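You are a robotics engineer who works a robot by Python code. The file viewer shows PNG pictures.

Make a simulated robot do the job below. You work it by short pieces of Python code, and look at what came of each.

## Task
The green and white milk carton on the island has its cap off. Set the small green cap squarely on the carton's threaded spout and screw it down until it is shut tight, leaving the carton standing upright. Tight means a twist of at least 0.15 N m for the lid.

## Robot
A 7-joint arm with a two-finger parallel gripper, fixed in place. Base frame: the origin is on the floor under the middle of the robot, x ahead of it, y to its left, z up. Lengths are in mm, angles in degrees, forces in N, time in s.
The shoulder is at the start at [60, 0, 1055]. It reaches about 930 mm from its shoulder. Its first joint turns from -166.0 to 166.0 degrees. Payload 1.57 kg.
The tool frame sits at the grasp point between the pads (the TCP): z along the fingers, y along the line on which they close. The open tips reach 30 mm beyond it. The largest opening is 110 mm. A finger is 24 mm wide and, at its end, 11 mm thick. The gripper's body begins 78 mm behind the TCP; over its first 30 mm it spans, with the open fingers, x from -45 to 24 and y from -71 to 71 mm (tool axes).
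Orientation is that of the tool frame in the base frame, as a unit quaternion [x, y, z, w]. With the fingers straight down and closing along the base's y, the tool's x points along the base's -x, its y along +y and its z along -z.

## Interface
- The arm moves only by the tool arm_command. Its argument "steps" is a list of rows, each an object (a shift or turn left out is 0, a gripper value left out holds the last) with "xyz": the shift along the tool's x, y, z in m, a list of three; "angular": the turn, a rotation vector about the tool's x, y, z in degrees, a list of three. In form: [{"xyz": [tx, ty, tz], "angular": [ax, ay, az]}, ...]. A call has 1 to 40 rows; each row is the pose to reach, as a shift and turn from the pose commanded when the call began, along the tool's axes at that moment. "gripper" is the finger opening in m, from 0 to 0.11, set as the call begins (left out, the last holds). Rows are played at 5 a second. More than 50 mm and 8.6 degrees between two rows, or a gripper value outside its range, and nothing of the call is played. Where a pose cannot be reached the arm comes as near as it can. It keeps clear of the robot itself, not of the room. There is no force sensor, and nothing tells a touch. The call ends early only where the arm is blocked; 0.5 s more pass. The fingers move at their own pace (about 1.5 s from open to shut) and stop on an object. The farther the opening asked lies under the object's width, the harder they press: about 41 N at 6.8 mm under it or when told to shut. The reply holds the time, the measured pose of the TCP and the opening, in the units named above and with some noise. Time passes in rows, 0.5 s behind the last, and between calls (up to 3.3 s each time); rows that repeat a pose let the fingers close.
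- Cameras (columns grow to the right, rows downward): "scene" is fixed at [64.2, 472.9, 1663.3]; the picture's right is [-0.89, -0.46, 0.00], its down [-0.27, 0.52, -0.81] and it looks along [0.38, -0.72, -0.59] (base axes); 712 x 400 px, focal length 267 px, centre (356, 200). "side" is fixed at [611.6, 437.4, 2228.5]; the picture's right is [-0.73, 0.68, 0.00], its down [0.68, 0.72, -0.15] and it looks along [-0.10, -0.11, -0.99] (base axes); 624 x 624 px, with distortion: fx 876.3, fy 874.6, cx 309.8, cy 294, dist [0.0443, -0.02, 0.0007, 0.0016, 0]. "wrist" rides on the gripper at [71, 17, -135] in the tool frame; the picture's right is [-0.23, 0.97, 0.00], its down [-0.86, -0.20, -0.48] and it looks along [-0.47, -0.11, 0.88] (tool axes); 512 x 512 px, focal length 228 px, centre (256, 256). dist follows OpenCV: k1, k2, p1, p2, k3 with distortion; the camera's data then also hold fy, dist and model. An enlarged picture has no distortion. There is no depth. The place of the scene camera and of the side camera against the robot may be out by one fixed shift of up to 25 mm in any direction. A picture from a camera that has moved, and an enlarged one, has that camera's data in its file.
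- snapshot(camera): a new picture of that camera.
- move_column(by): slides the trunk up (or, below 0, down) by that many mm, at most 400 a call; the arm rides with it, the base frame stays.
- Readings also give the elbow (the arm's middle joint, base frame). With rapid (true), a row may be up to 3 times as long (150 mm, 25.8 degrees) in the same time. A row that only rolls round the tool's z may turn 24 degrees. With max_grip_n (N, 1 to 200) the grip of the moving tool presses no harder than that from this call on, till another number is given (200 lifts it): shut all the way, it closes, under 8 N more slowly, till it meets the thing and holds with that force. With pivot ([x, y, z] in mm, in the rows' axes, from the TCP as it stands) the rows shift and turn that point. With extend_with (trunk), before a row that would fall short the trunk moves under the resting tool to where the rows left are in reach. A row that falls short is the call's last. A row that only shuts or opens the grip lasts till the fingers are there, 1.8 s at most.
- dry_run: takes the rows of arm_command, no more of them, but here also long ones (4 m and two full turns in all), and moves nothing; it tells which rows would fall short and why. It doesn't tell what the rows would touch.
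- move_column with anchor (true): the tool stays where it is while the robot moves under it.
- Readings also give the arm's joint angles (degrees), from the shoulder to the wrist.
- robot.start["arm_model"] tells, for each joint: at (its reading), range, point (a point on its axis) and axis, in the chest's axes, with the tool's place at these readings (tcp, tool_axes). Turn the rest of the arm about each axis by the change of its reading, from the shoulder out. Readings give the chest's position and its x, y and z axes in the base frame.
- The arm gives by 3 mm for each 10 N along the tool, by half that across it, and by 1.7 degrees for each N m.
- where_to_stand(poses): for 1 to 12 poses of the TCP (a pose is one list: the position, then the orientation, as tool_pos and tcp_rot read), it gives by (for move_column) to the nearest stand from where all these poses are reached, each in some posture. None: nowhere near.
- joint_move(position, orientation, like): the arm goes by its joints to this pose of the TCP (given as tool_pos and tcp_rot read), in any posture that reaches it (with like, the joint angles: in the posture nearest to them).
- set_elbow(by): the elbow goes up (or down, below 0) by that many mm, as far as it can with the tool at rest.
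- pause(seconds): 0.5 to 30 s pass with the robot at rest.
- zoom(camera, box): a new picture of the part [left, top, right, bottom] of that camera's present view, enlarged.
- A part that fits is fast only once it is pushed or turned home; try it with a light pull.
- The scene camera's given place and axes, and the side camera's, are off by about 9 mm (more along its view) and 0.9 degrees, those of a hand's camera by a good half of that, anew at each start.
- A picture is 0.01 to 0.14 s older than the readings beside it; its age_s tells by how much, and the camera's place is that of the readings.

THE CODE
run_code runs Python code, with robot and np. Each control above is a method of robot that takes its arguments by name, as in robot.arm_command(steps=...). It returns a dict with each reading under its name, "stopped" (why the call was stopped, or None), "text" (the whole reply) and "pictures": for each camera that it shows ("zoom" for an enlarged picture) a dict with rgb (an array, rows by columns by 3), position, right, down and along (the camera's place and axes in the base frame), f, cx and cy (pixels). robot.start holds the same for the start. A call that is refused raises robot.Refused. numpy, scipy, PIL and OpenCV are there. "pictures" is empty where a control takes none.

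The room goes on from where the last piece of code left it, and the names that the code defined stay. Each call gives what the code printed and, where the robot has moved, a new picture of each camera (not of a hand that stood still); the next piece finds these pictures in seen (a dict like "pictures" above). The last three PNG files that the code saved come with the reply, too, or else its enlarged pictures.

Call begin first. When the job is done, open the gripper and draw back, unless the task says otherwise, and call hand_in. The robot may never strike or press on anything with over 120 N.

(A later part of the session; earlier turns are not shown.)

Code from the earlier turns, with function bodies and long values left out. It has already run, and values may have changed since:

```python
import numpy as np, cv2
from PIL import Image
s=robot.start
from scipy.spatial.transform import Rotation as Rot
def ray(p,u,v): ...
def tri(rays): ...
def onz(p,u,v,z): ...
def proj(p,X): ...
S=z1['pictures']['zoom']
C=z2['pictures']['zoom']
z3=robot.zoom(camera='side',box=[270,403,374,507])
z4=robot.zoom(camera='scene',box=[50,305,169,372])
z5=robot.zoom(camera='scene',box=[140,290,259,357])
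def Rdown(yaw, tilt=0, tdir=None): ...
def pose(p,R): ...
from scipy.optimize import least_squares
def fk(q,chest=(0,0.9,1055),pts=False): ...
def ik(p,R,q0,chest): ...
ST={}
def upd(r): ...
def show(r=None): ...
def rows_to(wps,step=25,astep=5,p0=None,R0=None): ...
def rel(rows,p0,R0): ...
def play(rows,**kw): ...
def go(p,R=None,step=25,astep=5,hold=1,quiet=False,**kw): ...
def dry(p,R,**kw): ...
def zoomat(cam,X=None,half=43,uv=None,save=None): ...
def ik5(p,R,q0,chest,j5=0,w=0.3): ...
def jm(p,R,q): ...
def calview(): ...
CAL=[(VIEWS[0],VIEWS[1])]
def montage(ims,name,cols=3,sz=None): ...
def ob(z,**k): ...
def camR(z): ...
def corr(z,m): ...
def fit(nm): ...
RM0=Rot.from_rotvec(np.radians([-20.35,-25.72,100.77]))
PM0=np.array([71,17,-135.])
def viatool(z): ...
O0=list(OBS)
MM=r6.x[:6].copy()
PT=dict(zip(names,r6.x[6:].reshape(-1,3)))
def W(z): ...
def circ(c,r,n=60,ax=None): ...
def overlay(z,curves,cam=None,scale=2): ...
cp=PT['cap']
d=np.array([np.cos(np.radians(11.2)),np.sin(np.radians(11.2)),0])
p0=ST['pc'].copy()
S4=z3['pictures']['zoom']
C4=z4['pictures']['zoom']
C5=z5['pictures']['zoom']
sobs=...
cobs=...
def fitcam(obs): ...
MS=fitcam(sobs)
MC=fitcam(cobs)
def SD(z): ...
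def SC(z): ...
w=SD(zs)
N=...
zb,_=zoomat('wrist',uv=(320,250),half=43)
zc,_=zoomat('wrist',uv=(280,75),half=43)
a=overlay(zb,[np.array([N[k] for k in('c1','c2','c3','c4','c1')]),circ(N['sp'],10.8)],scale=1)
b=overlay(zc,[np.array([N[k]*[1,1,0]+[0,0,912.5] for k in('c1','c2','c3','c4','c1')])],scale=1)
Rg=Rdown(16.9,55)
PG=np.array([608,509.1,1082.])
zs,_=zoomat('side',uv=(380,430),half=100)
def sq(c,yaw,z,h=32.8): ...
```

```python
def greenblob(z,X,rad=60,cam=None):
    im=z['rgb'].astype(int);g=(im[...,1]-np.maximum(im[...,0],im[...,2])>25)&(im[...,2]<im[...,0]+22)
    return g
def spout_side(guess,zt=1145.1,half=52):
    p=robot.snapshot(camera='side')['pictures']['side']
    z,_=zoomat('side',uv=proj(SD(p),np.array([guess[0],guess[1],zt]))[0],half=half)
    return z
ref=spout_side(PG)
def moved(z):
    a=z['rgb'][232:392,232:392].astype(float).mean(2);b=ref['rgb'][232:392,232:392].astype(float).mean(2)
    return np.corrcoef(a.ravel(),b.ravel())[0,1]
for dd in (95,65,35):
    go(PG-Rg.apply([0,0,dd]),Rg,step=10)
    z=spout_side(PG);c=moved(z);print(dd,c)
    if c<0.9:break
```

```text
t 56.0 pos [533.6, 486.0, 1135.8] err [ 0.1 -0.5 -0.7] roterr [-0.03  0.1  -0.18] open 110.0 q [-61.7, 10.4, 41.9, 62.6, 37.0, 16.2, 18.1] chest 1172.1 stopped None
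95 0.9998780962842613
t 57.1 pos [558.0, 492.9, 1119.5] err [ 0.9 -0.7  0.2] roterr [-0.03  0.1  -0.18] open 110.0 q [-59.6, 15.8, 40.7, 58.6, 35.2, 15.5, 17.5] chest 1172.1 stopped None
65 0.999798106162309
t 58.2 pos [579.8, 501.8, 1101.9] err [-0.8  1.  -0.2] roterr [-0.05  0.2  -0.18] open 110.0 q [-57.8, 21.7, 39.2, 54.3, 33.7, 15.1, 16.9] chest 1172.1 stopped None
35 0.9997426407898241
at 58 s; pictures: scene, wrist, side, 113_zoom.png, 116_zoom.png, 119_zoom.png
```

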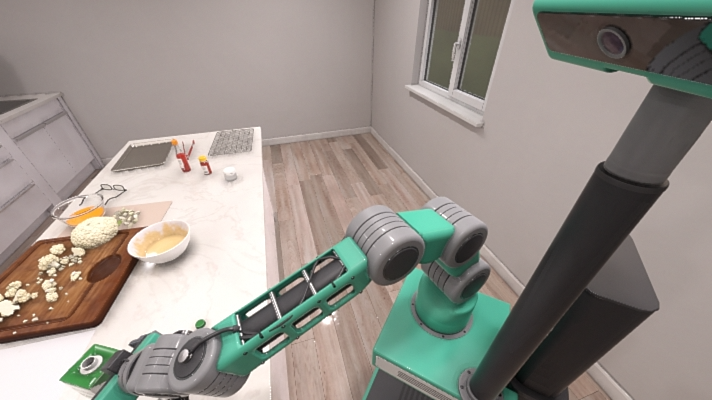

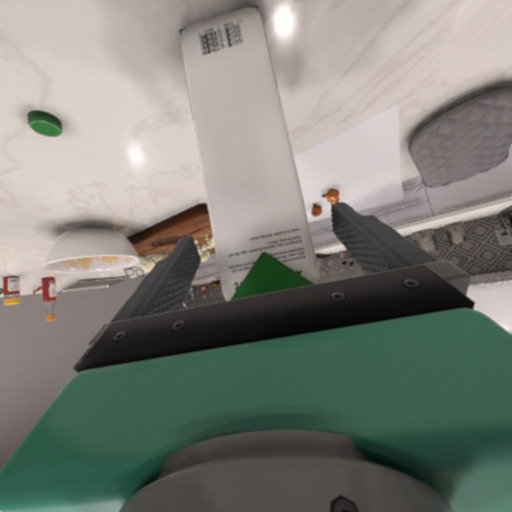

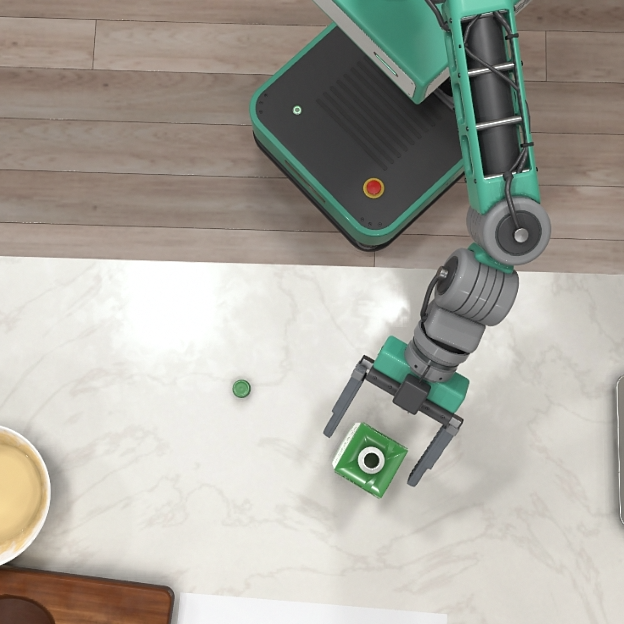

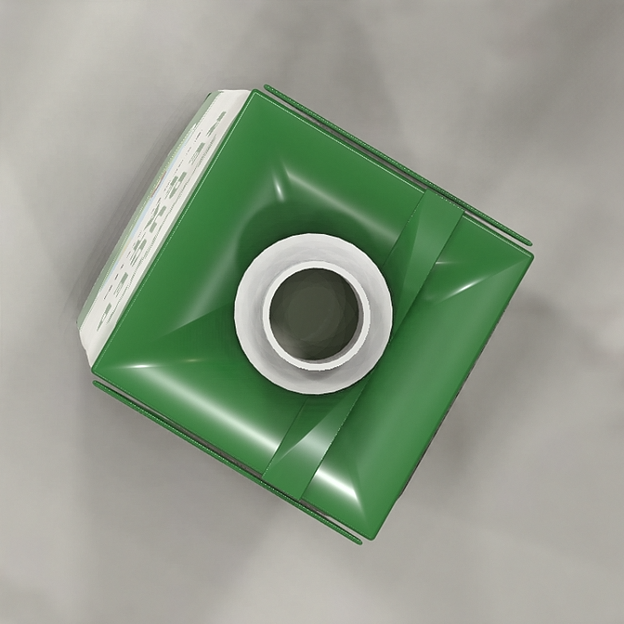

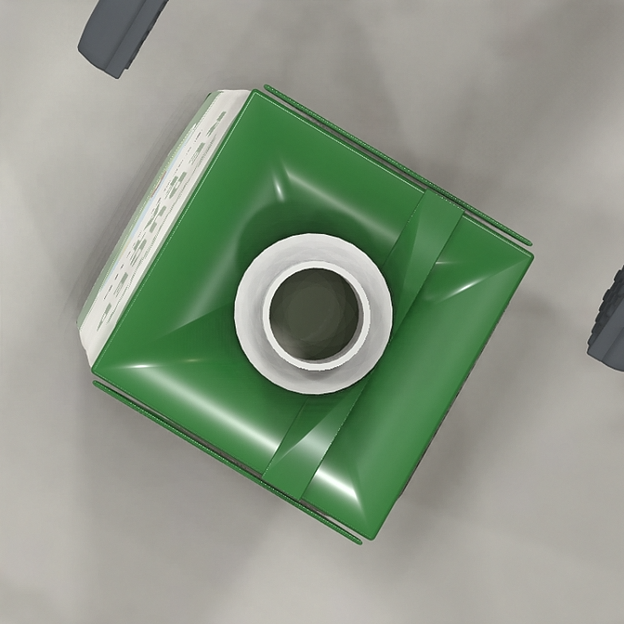

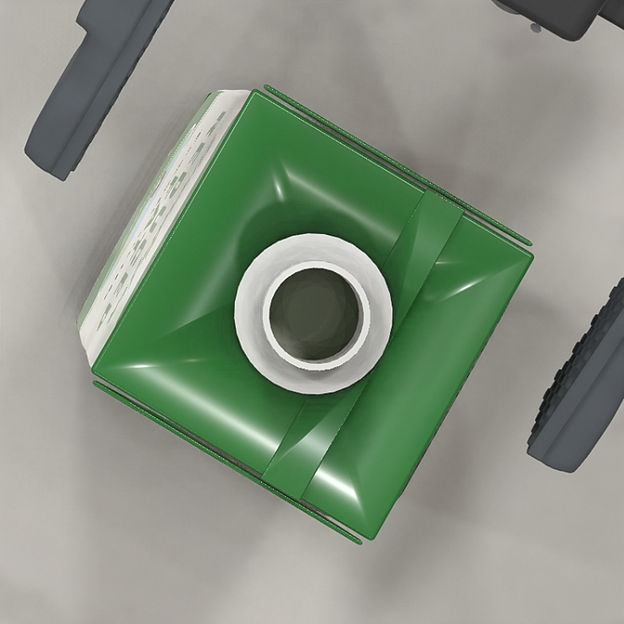

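```python
def hold(n=1,**kw):
    r=play([(ST['pc'],ST['Rc'])]*n,**kw);show(r);return r
go(PG-Rg.apply([0,0,4]),Rg,step=8)
hold(4,gripper=0.082)
hold(8,gripper=0.0,max_grip_n=16)
PGH=ST['pc'].copy()
z=spout_side(PG);print(moved(z))
go(PGH+[0,0,12],step=3,hold=2)
zf,_=zoomat('wrist',uv=(230,45),half=70)
```

```text
t 59.4 pos [605.9, 509.3, 1084.0] err [ 1.   1.2 -0.3] roterr [-0.05  0.26 -0.19] open 110.0 q [-55.9, 28.5, 36.9, 49.3, 32.3, 15.0, 15.9] chest 1172.1 stopped None
t 60.7 pos [605.1, 508.9, 1083.4] err [ 0.2  0.8 -0.9] roterr [-0.03  0.1  -0.18] open 82.1 q [-56.0, 28.3, 37.1, 49.5, 32.3, 15.0, 16.0] chest 1172.1 stopped None
t 63.5 pos [605.4, 508.6, 1083.6] err [ 0.5  0.5 -0.7] roterr [ 0.09 -0.03 -0.12] open 67.0 q [-56.0, 28.2, 37.2, 49.6, 32.5, 14.5, 16.1] chest 1172.1 stopped None
0.9804930993643914
t 65.6 pos [605.4, 509.1, 1096.0] err [ 0.5  1.  -0.3] roterr [-0.02  0.   -0.19] open 67.0 q [-56.1, 27.3, 36.7, 49.8, 32.6, 15.6, 15.4] chest 1172.1 stopped None
at 66 s; pictures: scene, wrist, side, 125_zoom.png, 127_zoom.png
```

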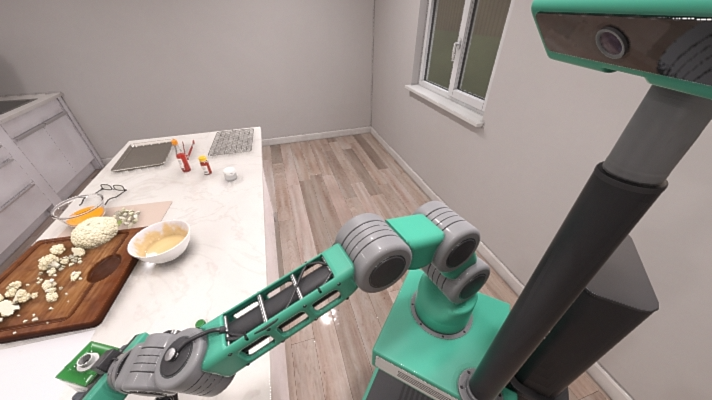

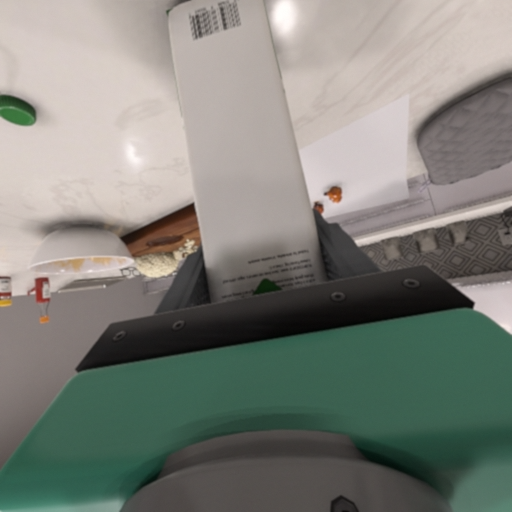

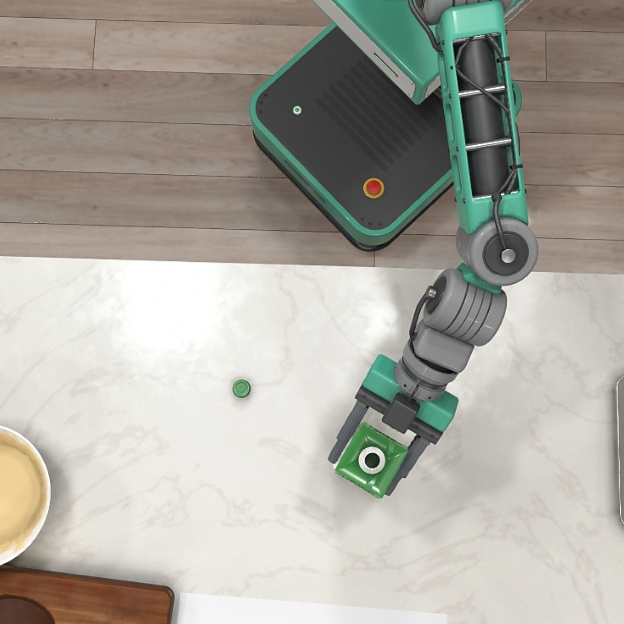

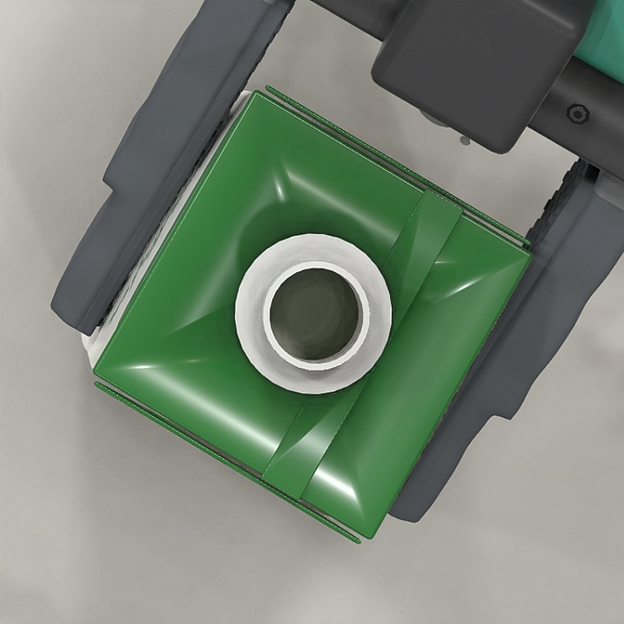

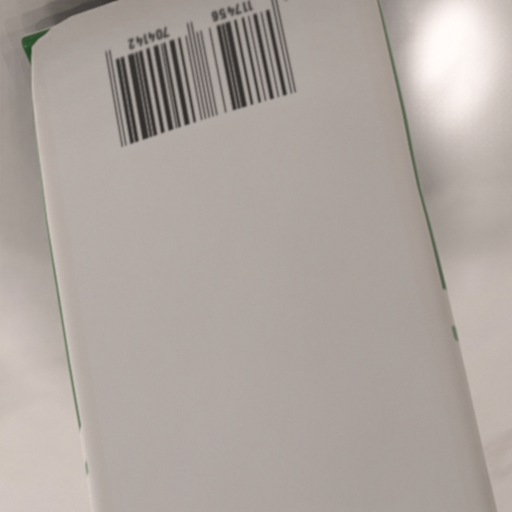

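```python
w=W(zf)
c1=sq(PG,16.9,912.5)[0]
print('not lifted',proj(w,c1),'lifted',proj(w,c1+[0,0,12]))
P=SD(s['pictures']['side'])
E=[onz(P,*uv,912.3) for uv in [(0,256),(312,265),(623,274)]];print(E,[e[0]+e[1] for e in E])
TG=np.array([465.,440.])
off=PGH[:2]-PG[:2]
pT=np.r_[TG+off,PGH[2]+14]
print(dry(pT,Rg))
```

```text
not lifted [[ -0.561 -29.236]] lifted [[ 8.046 24.826]]
[array([807.781, -79.523, 912.3  ]), array([469.468, 252.014, 912.3  ]), array([136.37 , 578.845, 912.3  ])] [np.float64(728.2574659755796), np.float64(721.4819601296015), np.float64(715.2153072441888)]
every row is in reach
at 66 s; pictures: scene, wrist, side
```

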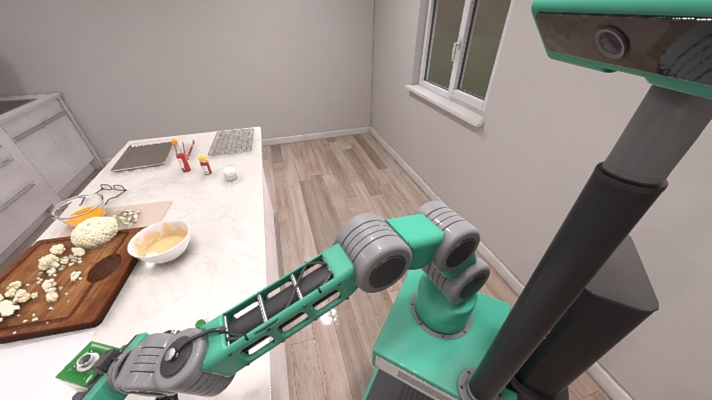

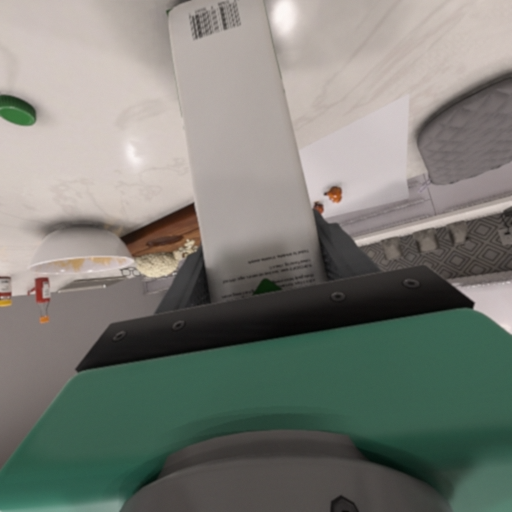

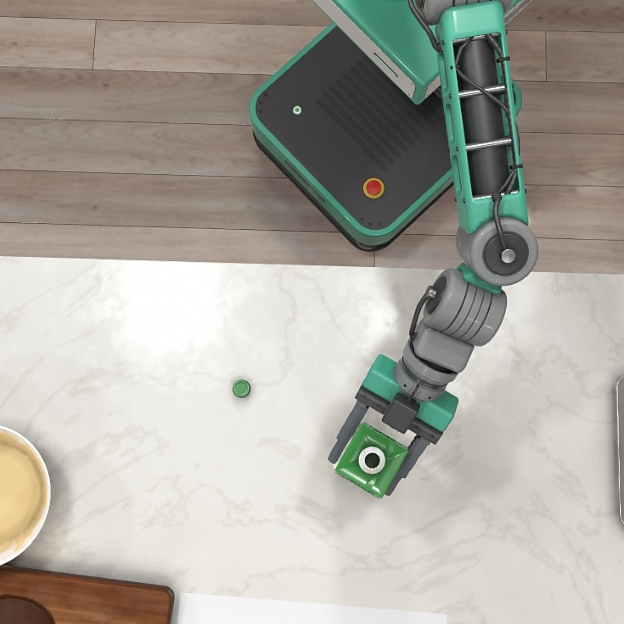

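```python
Rg2=Rdown(25,55)
go(pT,Rg2,step=7,hold=2)
go(pT+[0,0,-11],step=3)
go(pT+[0,0,-14.3],step=1,hold=2)
hold(5,gripper=0.075)
hold(5,gripper=0.11)
z=spout_side(TG)
```

```text
t 70.8 pos [461.7, 438.1, 1097.5] err [-0.2 -0.9 -0.8] roterr [-0.22  0.04  0.16] open 67.0 q [-63.3, -10.2, 50.1, 85.6, 30.5, 5.5, 21.0] chest 1166.7 stopped None
t 71.9 pos [463.7, 439.0, 1087.1] err [ 1.8 -0.  -0.2] roterr [-0.14  0.16  0.22] open 67.0 q [-63.3, -9.3, 50.7, 85.5, 30.4, 4.3, 21.8] chest 1166.7 stopped None
t 73.1 pos [460.8, 438.8, 1085.2] err [-1.1 -0.2  1.2] roterr [-0.22  0.04  0.16] open 67.0 q [-63.4, -9.1, 51.0, 85.5, 30.5, 3.9, 22.1] chest 1166.7 stopped None
t 75.4 pos [460.6, 439.6, 1085.3] err [-1.3  0.6  1.3] roterr [-0.02  0.08  0.26] open 75.1 q [-63.5, -8.9, 51.0, 85.4, 30.6, 3.8, 22.2] chest 1166.9 stopped None
t 77.1 pos [460.9, 439.2, 1085.0] err [-1.   0.2  1. ] roterr [-0.02  0.08  0.26] open 110.3 q [-63.4, -8.9, 51.0, 85.4, 30.6, 3.7, 22.2] chest 1166.9 stopped None
at 77 s; pictures: scene, wrist, side, 137_zoom.png
```

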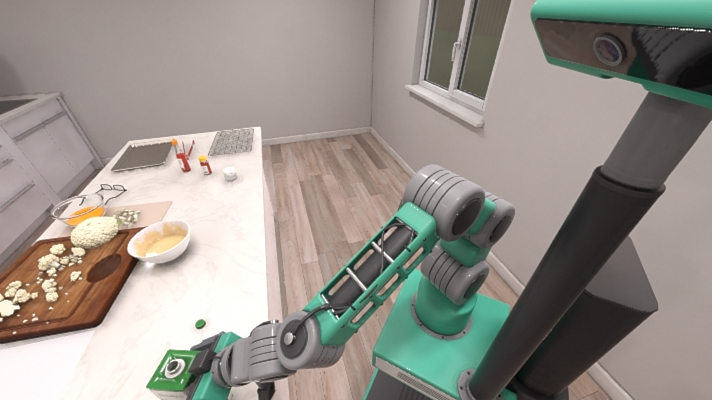

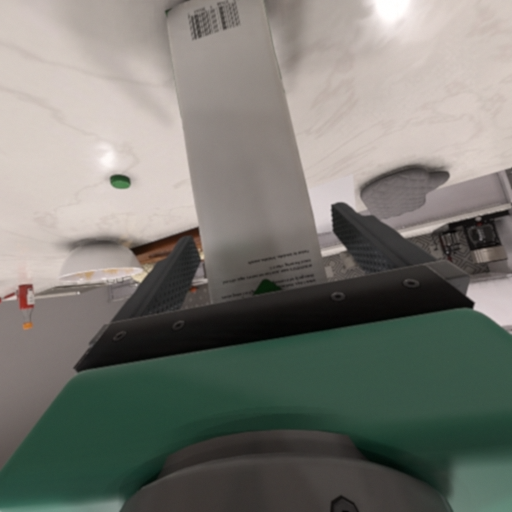

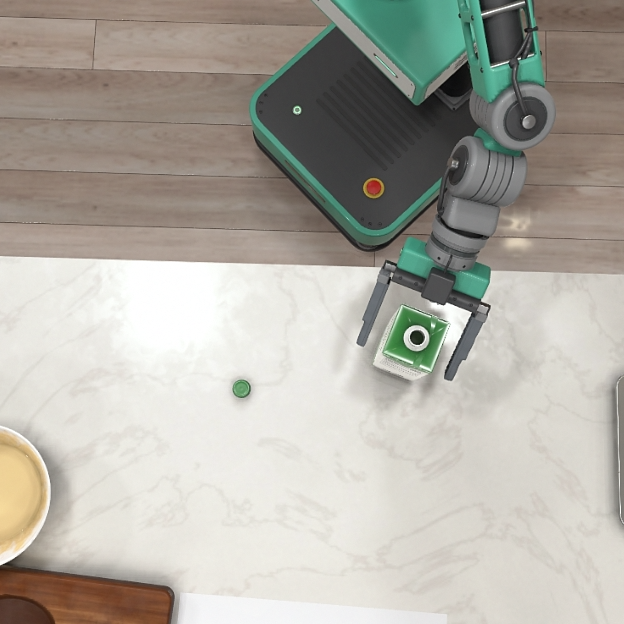

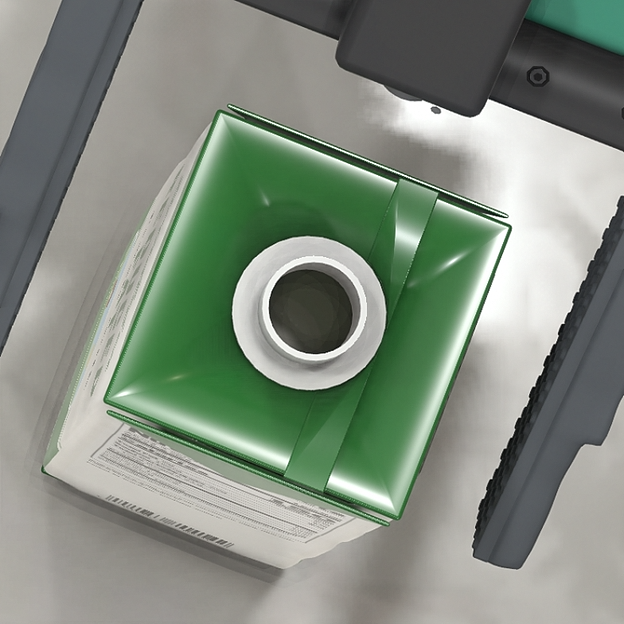

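```python
go(ST['pc']-Rg2.apply([0,0,110]),step=12)
go(ST['pc']+[0,0,70],step=20)
go((560,250,1200),Rdown(27.5,20),step=25)
Rc_=Rdown(27.5,10)
tipc=np.array([672.5,319.2,916.5])
PC=tipc-Rc_.apply([0,0,30])
print(dry(PC,Rc_))
go(PC-Rc_.apply([0,0,90]),Rc_,gripper=0.06)
```

```text
t 79.5 pos [380.7, 401.5, 1146.8] err [ 0.5  0.5 -0.3] roterr [-0.02  0.08  0.26] open 110.3 q [-74.2, -26.5, 48.0, 100.0, 39.2, 11.9, 23.9] chest 1166.9 stopped None
t 80.8 pos [379.6, 400.8, 1216.7] err [-0.6 -0.2 -0.4] roterr [-0.14  0.16  0.22] open 110.3 q [-74.7, -27.9, 42.0, 96.9, 41.6, 20.2, 16.9] chest 1166.9 stopped None
t 83.4 pos [559.6, 249.8, 1198.1] err [-0.4 -0.2 -1.9] roterr [-0.   -0.03 -0.14] open 110.3 q [-26.3, -1.5, 29.8, 70.0, -0.7, 61.7, -0.3] chest 1166.9 stopped None
every row is in reach
t 85.7 pos [653.2, 309.8, 1035.1] err [-0.8  0.2  0.4] roterr [-0.03 -0.16 -0.22] open 69.9 q [-27.7, 40.8, 21.6, 41.2, 0.4, 66.3, 0.0] chest 1166.9 stopped None
at 86 s; pictures: scene, wrist, side
```

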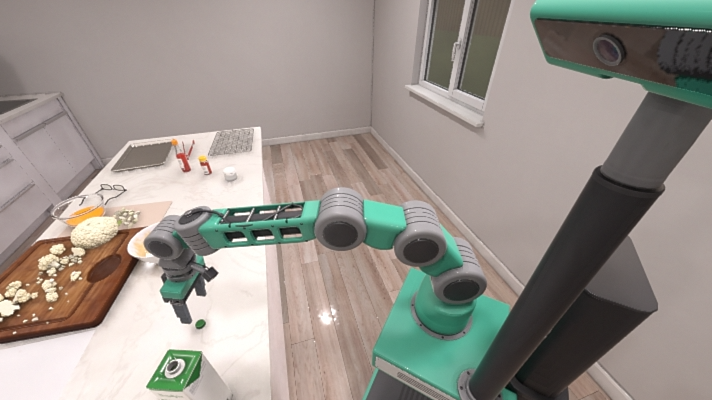

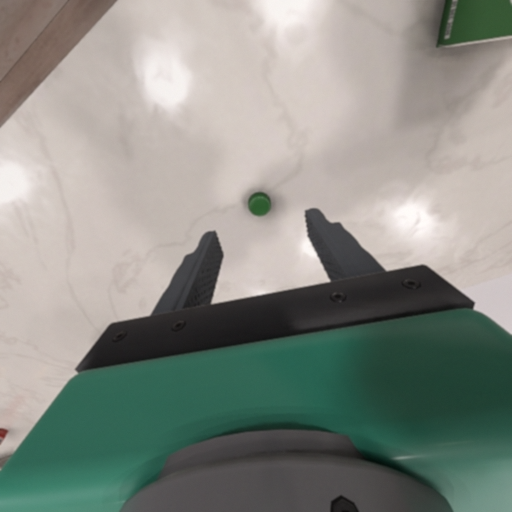

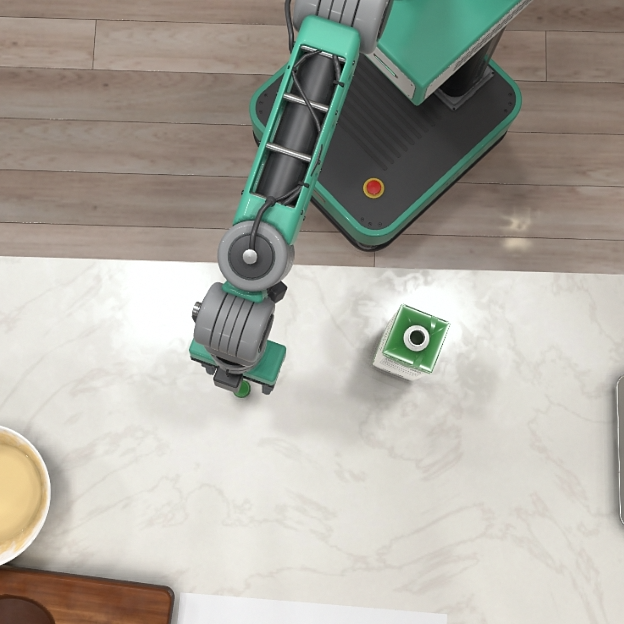

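```python
def toolpts(z,P): return z['tp']+Rot.from_quat(z['tq']).apply(np.array(P,float))
def fingers(z,op):
    return [toolpts(z,[[12,sg*op/2,0],[12,sg*op/2,30],[-12,sg*op/2,30],[-12,sg*op/2,0]]) for sg in(1,-1)]
def capc(c): return [circ(c,11.8),circ(np.array(c)-[0,0,10.7],13.3)]
hold(3,gripper=0.046)
go(PC-Rc_.apply([0,0,30]),step=12,hold=2)
z1_,_=zoomat('wrist',uv=(262,235),half=43)
a=overlay(z1_,capc(cp)+fingers(z1_,ST['r']['opening']))
Image.fromarray(a).save('m1.png')
z2_,_=zoomat('scene',uv=(195,318),half=33)
Image.fromarray(overlay(z2_,capc(cp)+fingers(z2_,ST['r']['opening']),cam=SC(z2_))).save('m2.png')
```

```text
t 87.4 pos [652.9, 308.9, 1034.4] err [-1.1 -0.7 -0.3] roterr [ 0.08 -0.13 -0.21] open 45.9 q [-27.7, 40.4, 21.8, 41.5, 0.4, 66.0, -0.1] chest 1166.9 stopped None
t 88.9 pos [662.5, 315.0, 976.6] err [-0.8  0.6  1. ] roterr [ 0.08 -0.13 -0.21] open 45.9 q [-27.7, 47.1, 22.0, 39.0, 0.4, 61.7, 0.0] chest 1166.9 stopped None
at 89 s; pictures: scene, wrist, side, m1.png, m2.png
```

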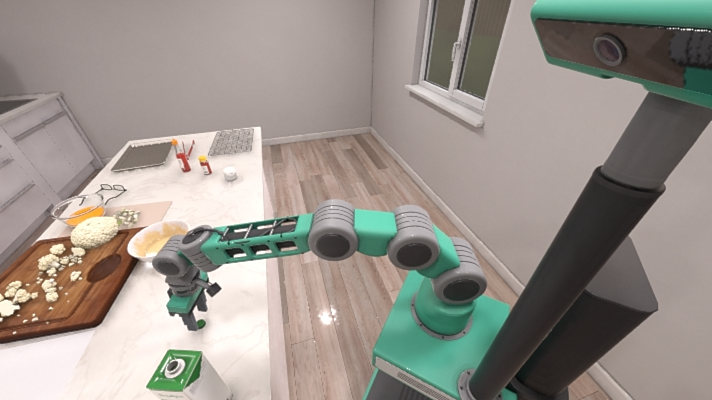

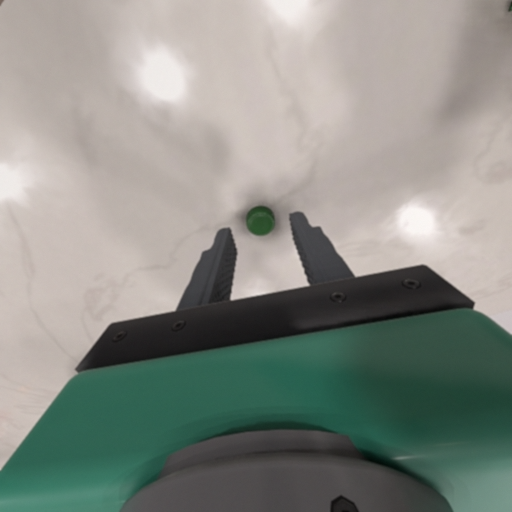

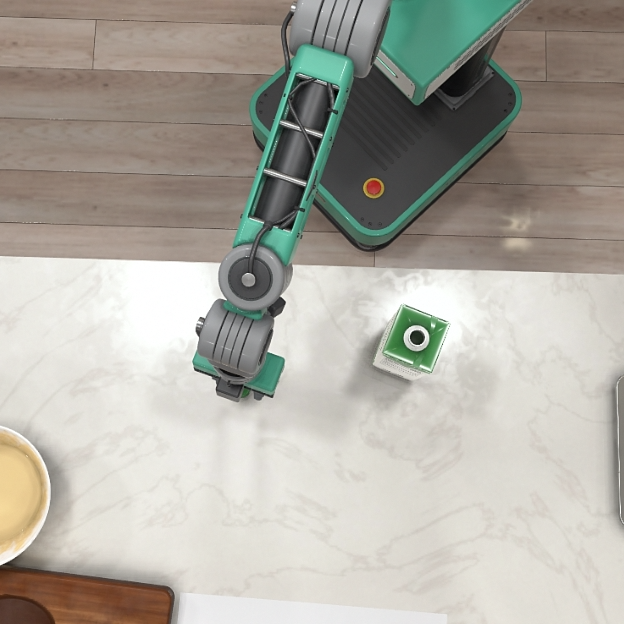

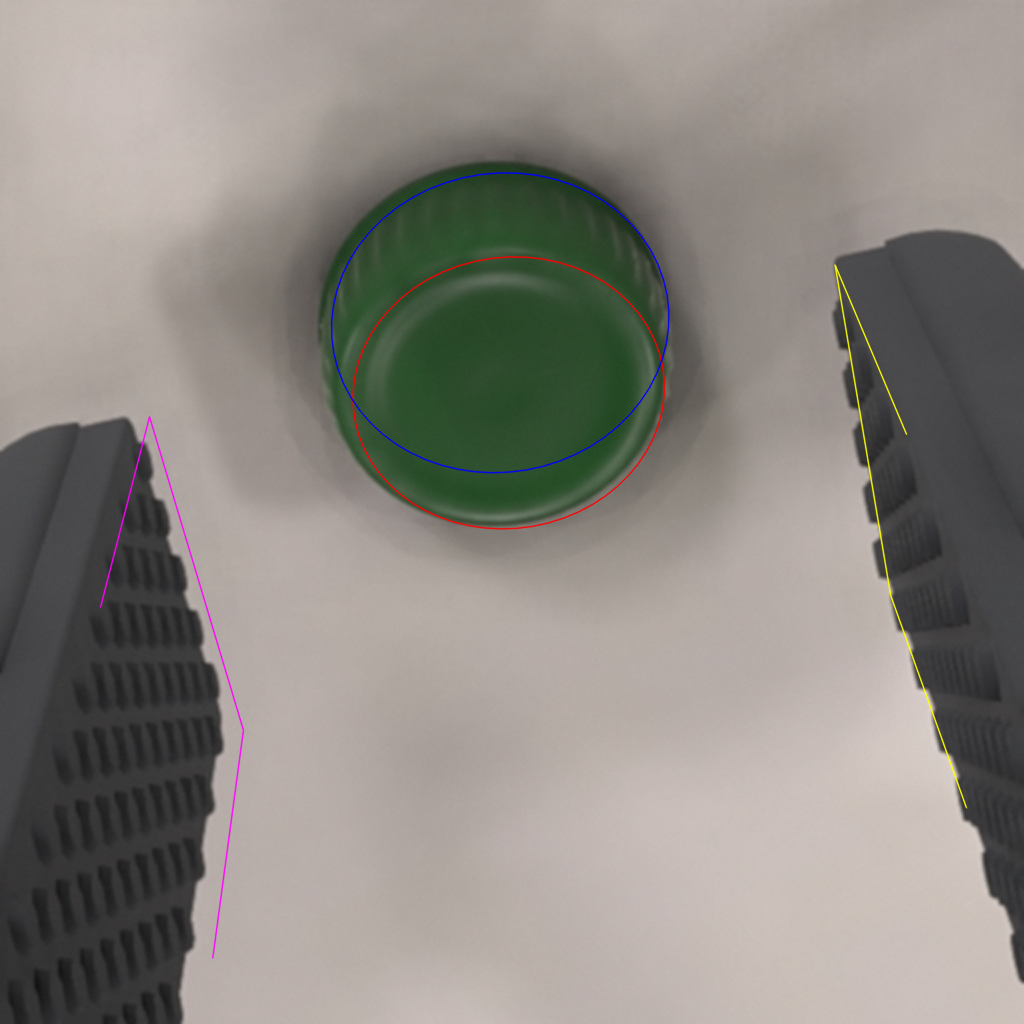

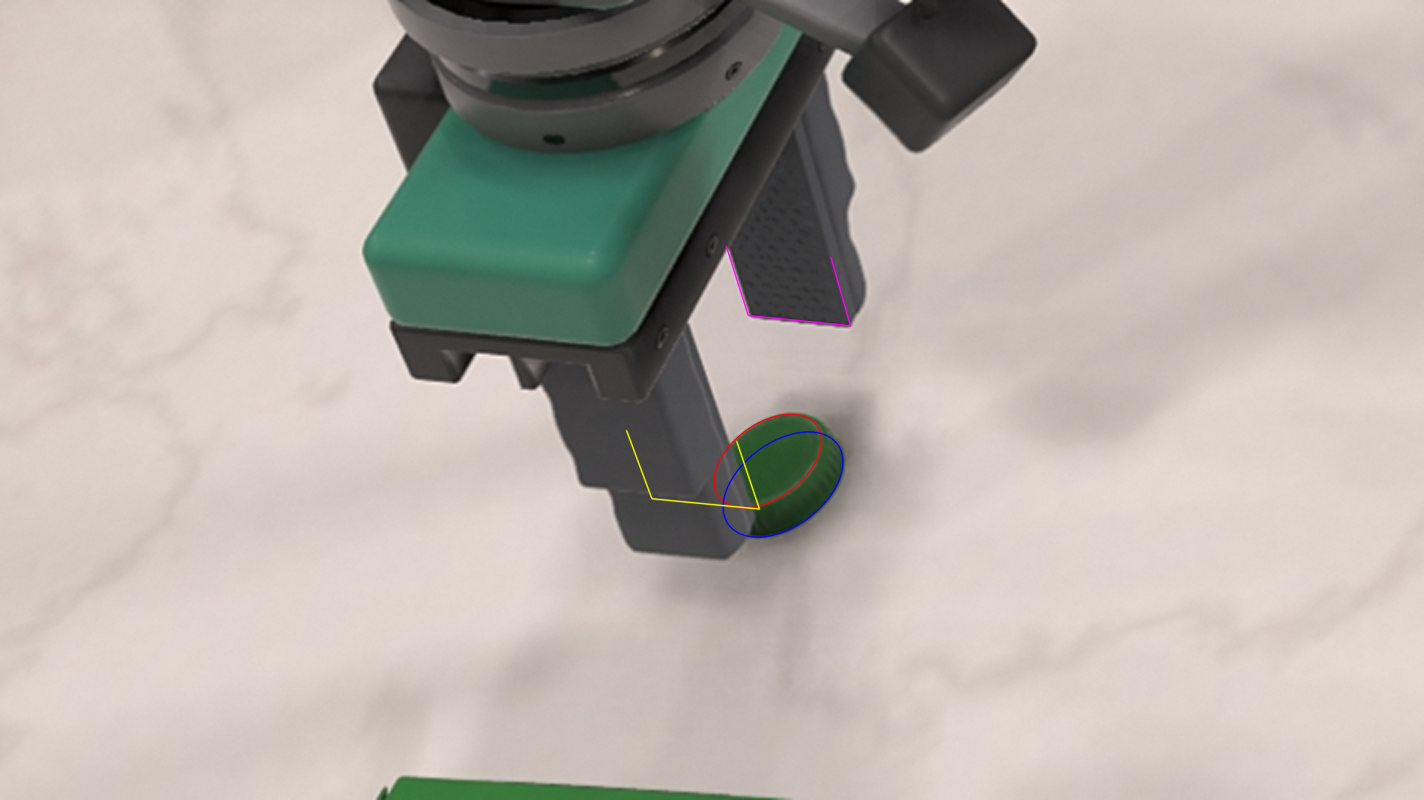

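```python
go(PC+[0,0,3],step=7)
go(PC+[0,0,-0.3],step=1.5,hold=2)
z1_,_=zoomat('wrist',uv=(262,235),half=43)
a=overlay(z1_,capc(cp)+fingers(z1_,ST['r']['opening']),scale=1)
hold(8,gripper=0.0,max_grip_n=15)
PCH=ST['pc'].copy()
z2_,_=zoomat('wrist',uv=(262,235),half=43)
b=overlay(z2_,capc(cp)+fingers(z2_,ST['r']['opening']),scale=1)
go(PCH+[0,0,20],step=5)
z3_,_=zoomat('wrist',uv=(262,235),half=43)
c=overlay(z3_,capc(cp+[0,0,20])+fingers(z3_,ST['r']['opening']),scale=1)
montage([a,b,c],'m1.png')
```

```text
t 90.1 pos [666.5, 316.3, 948.5] err [-1.4 -0.5 -0.5] roterr [-0.03 -0.16 -0.22] open 45.9 q [-27.6, 50.6, 21.8, 37.4, 0.4, 60.1, -0.1] chest 1166.9 stopped None
t 91.3 pos [665.7, 315.5, 946.3] err [-2.2 -1.3  0.6] roterr [ 0.08 -0.13 -0.21] open 45.9 q [-27.6, 50.8, 21.8, 37.4, 0.3, 59.7, -0.1] chest 1166.9 stopped None
t 94.7 pos [667.7, 317.1, 946.2] err [-0.2  0.3  0.5] roterr [ 0.   -0.27 -0.22] open 26.6 q [-27.7, 51.0, 21.7, 37.2, 0.6, 59.9, -0.2] chest 1166.9 stopped None
t 95.9 pos [666.8, 316.7, 966.5] err [-1.1 -0.1  0.8] roterr [ 0.   -0.27 -0.22] open 26.6 q [-27.6, 49.3, 21.2, 37.7, 0.5, 61.5, -0.2] chest 1166.9 stopped None
at 96 s; pictures: scene, wrist, side, m1.png
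```

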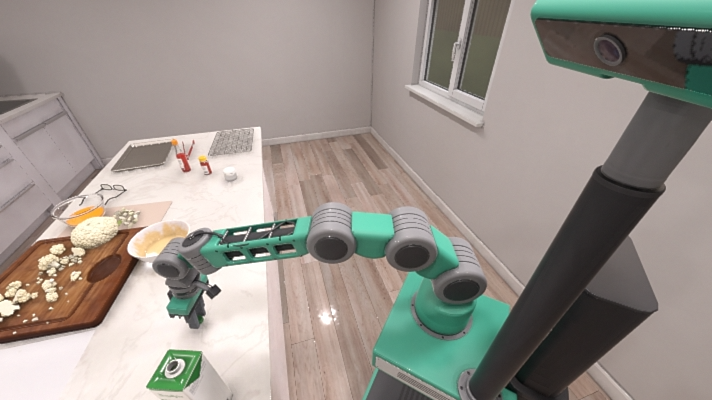

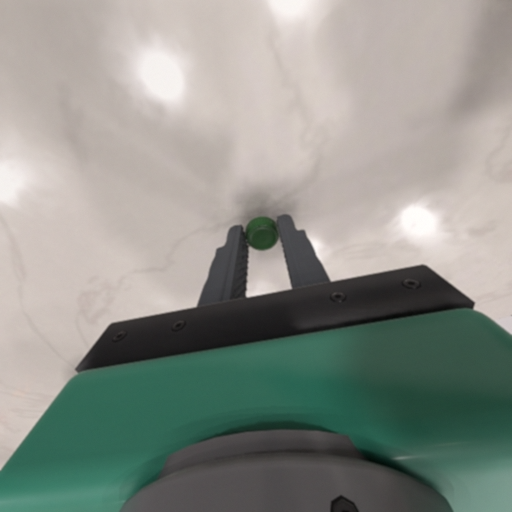

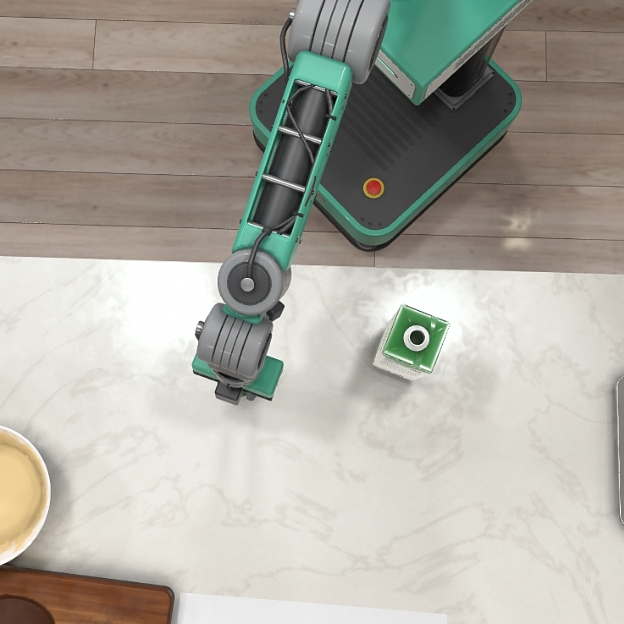

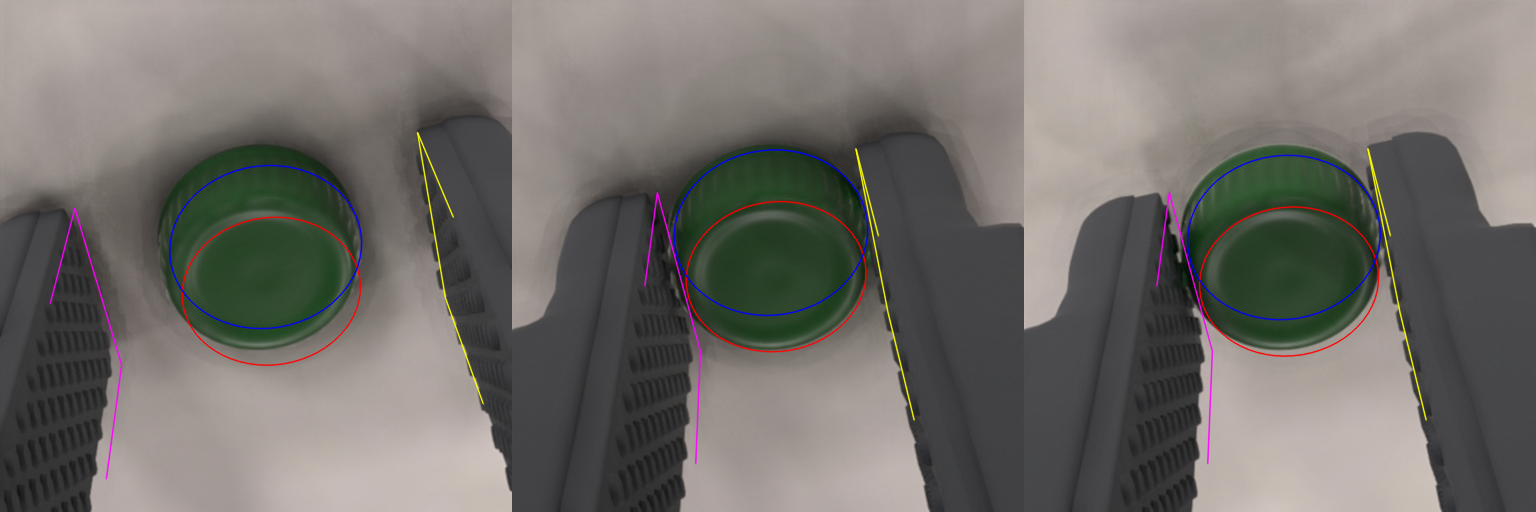

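```python
def viacmd(z):
    z2=dict(z);z2['position']=z['pc']+z['Rc'].apply(PM0);M=(z['Rc']*RM0).as_matrix()
    z2['right'],z2['down'],z2['along']=M[:,0],M[:,1],M[:,2];return z2
OBS=[(viacmd(z),n,uv) for z,n,uv in O0 if not any(z is c for ab in CAL[:2] for c in ab)]
rr=fit(6);print(np.round(rr.fun[:-6].reshape(-1,2),1).tolist())
OBS=[(viatool(z),n,uv) for z,n,uv in O0 if not any(z is c for ab in CAL[:2] for c in ab)]
rr2=fit(6)
ST2=np.array([605.,275.])
dxy=np.r_[ST2-cp[:2],0]
go(PCH+dxy+[0,0,20],step=12)
go(PCH+dxy+[0,0,3],step=5)
go(PCH+dxy+[0,0,-0.2],step=1,hold=2)
hold(5,gripper=0.046)
z1_,_=zoomat('wrist',uv=(262,235),half=43)
go(PCH+dxy+[0,0,40],step=10)
```

```text
m [-5.909  3.041 -1.869  0.35   0.138  0.061] rms 1.4228629168929028
[[ 648.317  464.637 1144.394]
 [ 672.336  319.482  923.934]
 [ 622.208  426.185 1132.747]
 [ 688.252  439.133 1131.785]
 [ 673.3    501.973 1134.557]
 [ 609.559  489.945 1133.469]]
sd [0.308 1.758 2.793 0.069 0.062 0.075 1.481 1.228 2.733 1.198 1.263 1.937]
[[0.0, 2.0], [-2.1, 0.3], [-0.6, 1.8], [-1.0, 1.7], [0.1, 1.9], [-1.5, 2.0], [-1.0, -0.4], [-0.5, -0.2], [-1.6, -0.7], [-1.3, -1.7], [-0.9, -0.5], [1.2, -0.1], [-1.3, -0.9], [-1.6, -2.3], [-2.6, -0.2], [0.2, -1.6], [-1.0, -1.5], [1.6, 0.9], [0.7, 1.8], [1.1, 0.4], [1.7, 1.2], [0.2, 2.1], [2.4, -1.6], [3.3, 0.2], [1.0, -1.2], [2.8, -2.2], [1.1, -0.6], [0.7, 0.1], [-1.0, 1.0], [2.1, -2.5], [-2.2, 0.2]]
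m [-6.293  3.806 -2.984  0.502  0.083  0.157] rms 1.490874277454166
[[ 648.018  464.367 1144.766]
 [ 671.673  319.406  922.762]
 [ 621.645  425.744 1133.591]
 [ 686.793  438.4   1133.237]
 [ 673.289  501.985 1134.699]
 [ 609.143  489.782 1133.879]]
sd [0.324 1.81  2.848 0.072 0.065 0.079 1.525 1.273 2.819 1.224 1.295 1.991]
t 97.8 pos [599.3, 272.7, 965.7] err [-1.1  0.1 -0. ] roterr [-0.2   0.03 -0.11] open 26.6 q [-26.9, 25.9, 33.7, 59.8, 0.2, 50.6, -0.7] chest 1166.9 stopped None
t 99.0 pos [599.4, 273.1, 949.5] err [-1.   0.5  0.8] roterr [-0.31  0.   -0.12] open 26.6 q [-26.8, 27.3, 34.3, 59.5, 0.2, 49.1, -0.7] chest 1166.9 stopped None
t 100.2 pos [599.9, 273.0, 945.1] err [-0.5  0.4 -0.4] roterr [-0.2   0.03 -0.11] open 26.6 q [-26.8, 27.6, 34.3, 59.4, 0.2, 48.7, -0.7] chest 1166.9 stopped None
t 101.8 pos [599.8, 273.2, 944.9] err [-0.6  0.6 -0.6] roterr [-0.29 -0.11 -0.12] open 45.4 q [-26.9, 27.6, 34.3, 59.4, 0.2, 48.7, -0.7] chest 1166.9 stopped None
t 103.2 pos [599.0, 273.0, 984.4] err [-1.4  0.4 -1.3] roterr [-0.29 -0.11 -0.12] open 45.4 q [-26.9, 24.7, 32.7, 60.0, 0.3, 52.7, -0.7] chest 1166.9 stopped None
at 103 s; pictures: scene, wrist, side, 162_zoom.png
```

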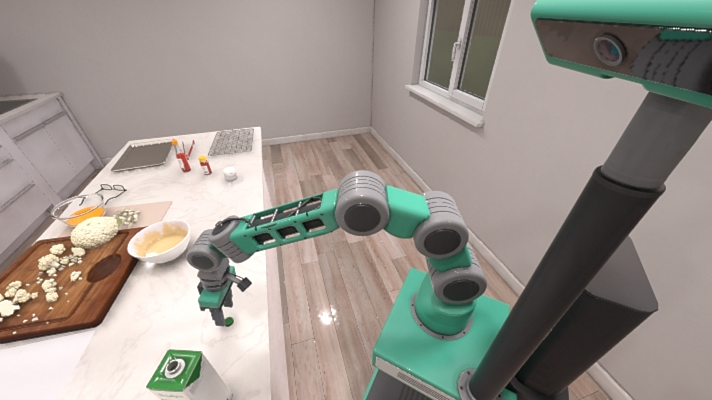

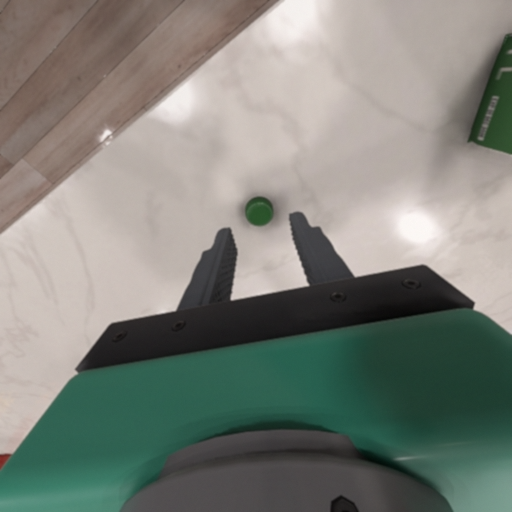

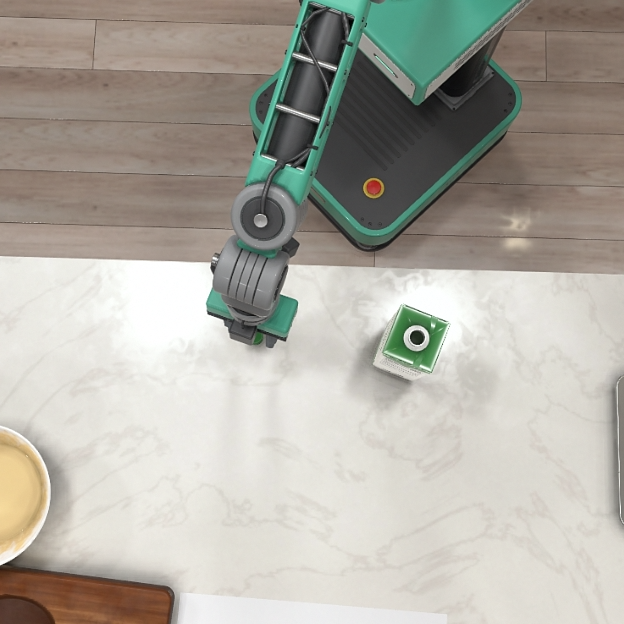

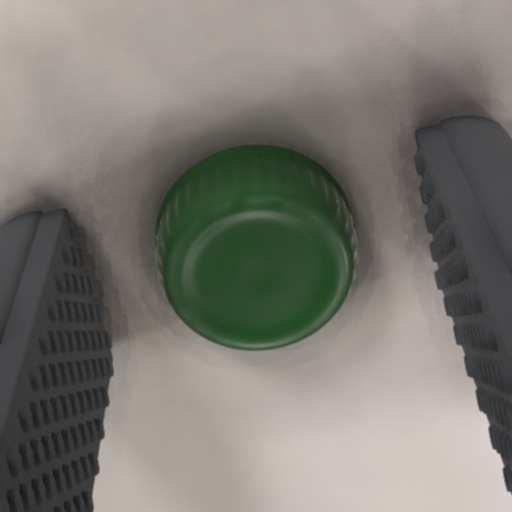

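```python
def capmask(z,cam,X):
    im=cv2.GaussianBlur(z['rgb'],(0,0),0.7).astype(float)
    g=(im[...,1]-0.5*(im[...,0]+im[...,2]))/(im.sum(2)/3+10)
    m=(g>0.2).astype(np.uint8)
    m=cv2.morphologyEx(m,cv2.MORPH_CLOSE,np.ones((5,5),np.uint8))
    cs,_=cv2.findContours(m,cv2.RETR_EXTERNAL,cv2.CHAIN_APPROX_NONE)
    uv=proj(cam,X)[0]
    c=max(cs,key=lambda c:cv2.pointPolygonTest(c,(float(uv[0]),float(uv[1])),True))
    return c[:,0,:].astype(float)
CR,CH=13.5,11.0
def capmodel(top,r=None,h=None,Rr=None):
    r=r or CR;h=h or CH
    P=np.concatenate([circ([0,0,0],r-1.9,90),circ([0,0,-0.6],r-0.6,90),circ([0,0,-2],r,90),circ([0,0,-h],r,90)])
    return np.array(top)+(P if Rr is None else Rr.apply(P))
ANG=np.linspace(0,2*np.pi,48,endpoint=False);DIRS=np.stack([np.cos(ANG),np.sin(ANG)],1)
def support(uv): return (uv@DIRS.T).max(0)
def Wc(z): return corr(viacmd(z),MM)
def fitcap(z,top0,camf=Wc,free=2):
    cam=camf(z);c=capmask(z,cam,np.array(top0));sup=support(c)+0.3
    def f(x):
        t=np.array(top0,float);t[:free]+=x
        return support(proj(cam,capmodel(t)))-sup
    r=least_squares(f,np.zeros(free),loss='soft_l1');t=np.array(top0,float);t[:free]+=r.x
    return t,np.sqrt(np.mean(r.fun**2)),sup
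C2=np.array([605,275,923.2])
PV=np.array([605,275,923.2+30+12])
RV=[]
for yaw in (27,117,27,-63,-133):
    go(PV,Rdown(yaw),astep=8,hold=2,gripper=0.06)
    z,_=zoomat('wrist',uv=(262,232),half=43);RV.append(z)
    print(yaw,fitcap(z,C2)[:2],fitcap(z,C2,W)[:2])
montage([overlay(z,capc(C2),cam=Wc(z),scale=1) for z in RV],'m1.png')
```

```text
t 104.3 pos [603.4, 275.3, 963.5] err [-1.6  0.3 -1.7] roterr [ 0.11  0.03 -0.18] open 59.5 q [-26.8, 38.8, 26.1, 48.5, -0.2, 66.6, 0.1] chest 1166.9 stopped None
27 (array([604.801, 272.86 , 923.2  ]), np.float64(3.20655761210985)) (array([602.698, 273.111, 923.2  ]), np.float64(4.189009851047623))
t 107.4 pos [604.9, 275.9, 965.1] err [-0.1  0.9 -0.1] roterr [0.12 0.2  0.07] open 59.5 q [-26.7, 39.0, 25.1, 48.6, -0.3, 67.3, -90.1] chest 1162.1 stopped None
117 (array([605.177, 273.579, 923.2  ]), np.float64(3.4121131147513504)) (array([604.914, 274.555, 923.2  ]), np.float64(3.477515119247545))
t 110.4 pos [604.5, 274.8, 964.4] err [-0.5 -0.2 -0.8] roterr [-0.25  0.06 -0.18] open 59.5 q [-26.9, 39.2, 24.5, 49.4, 0.4, 66.9, -0.3] chest 1162.1 stopped None
27 (array([604.171, 273.458, 923.2  ]), np.float64(2.905738989964273)) (array([603.393, 272.968, 923.2  ]), np.float64(3.32513011100122))
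t 113.5 pos [603.9, 274.5, 965.4] err [-1.1 -0.5  0.2] roterr [-0.16 -0.04  0.23] open 59.5 q [-26.9, 38.9, 24.2, 50.2, 0.5, 66.6, 89.2] chest 1162.1 stopped None
-63 (array([603.777, 274.714, 923.2  ]), np.float64(4.031436393375225)) (array([602.732, 274.016, 923.2  ]), np.float64(3.926050514914807))
t 115.8 pos [605.5, 275.5, 965.5] err [0.5 0.5 0.3] roterr [-0.16 -0.2  -0.08] open 59.5 q [-26.9, 39.3, 23.7, 50.2, 0.4, 66.7, 159.5] chest 1162.1 stopped None
-133 (array([603.892, 275.075, 923.2  ]), np.float64(3.581894029311913)) (array([604.499, 275.372, 923.2  ]), np.float64(3.414486484770249))
at 116 s; pictures: scene, wrist, side, m1.png
```

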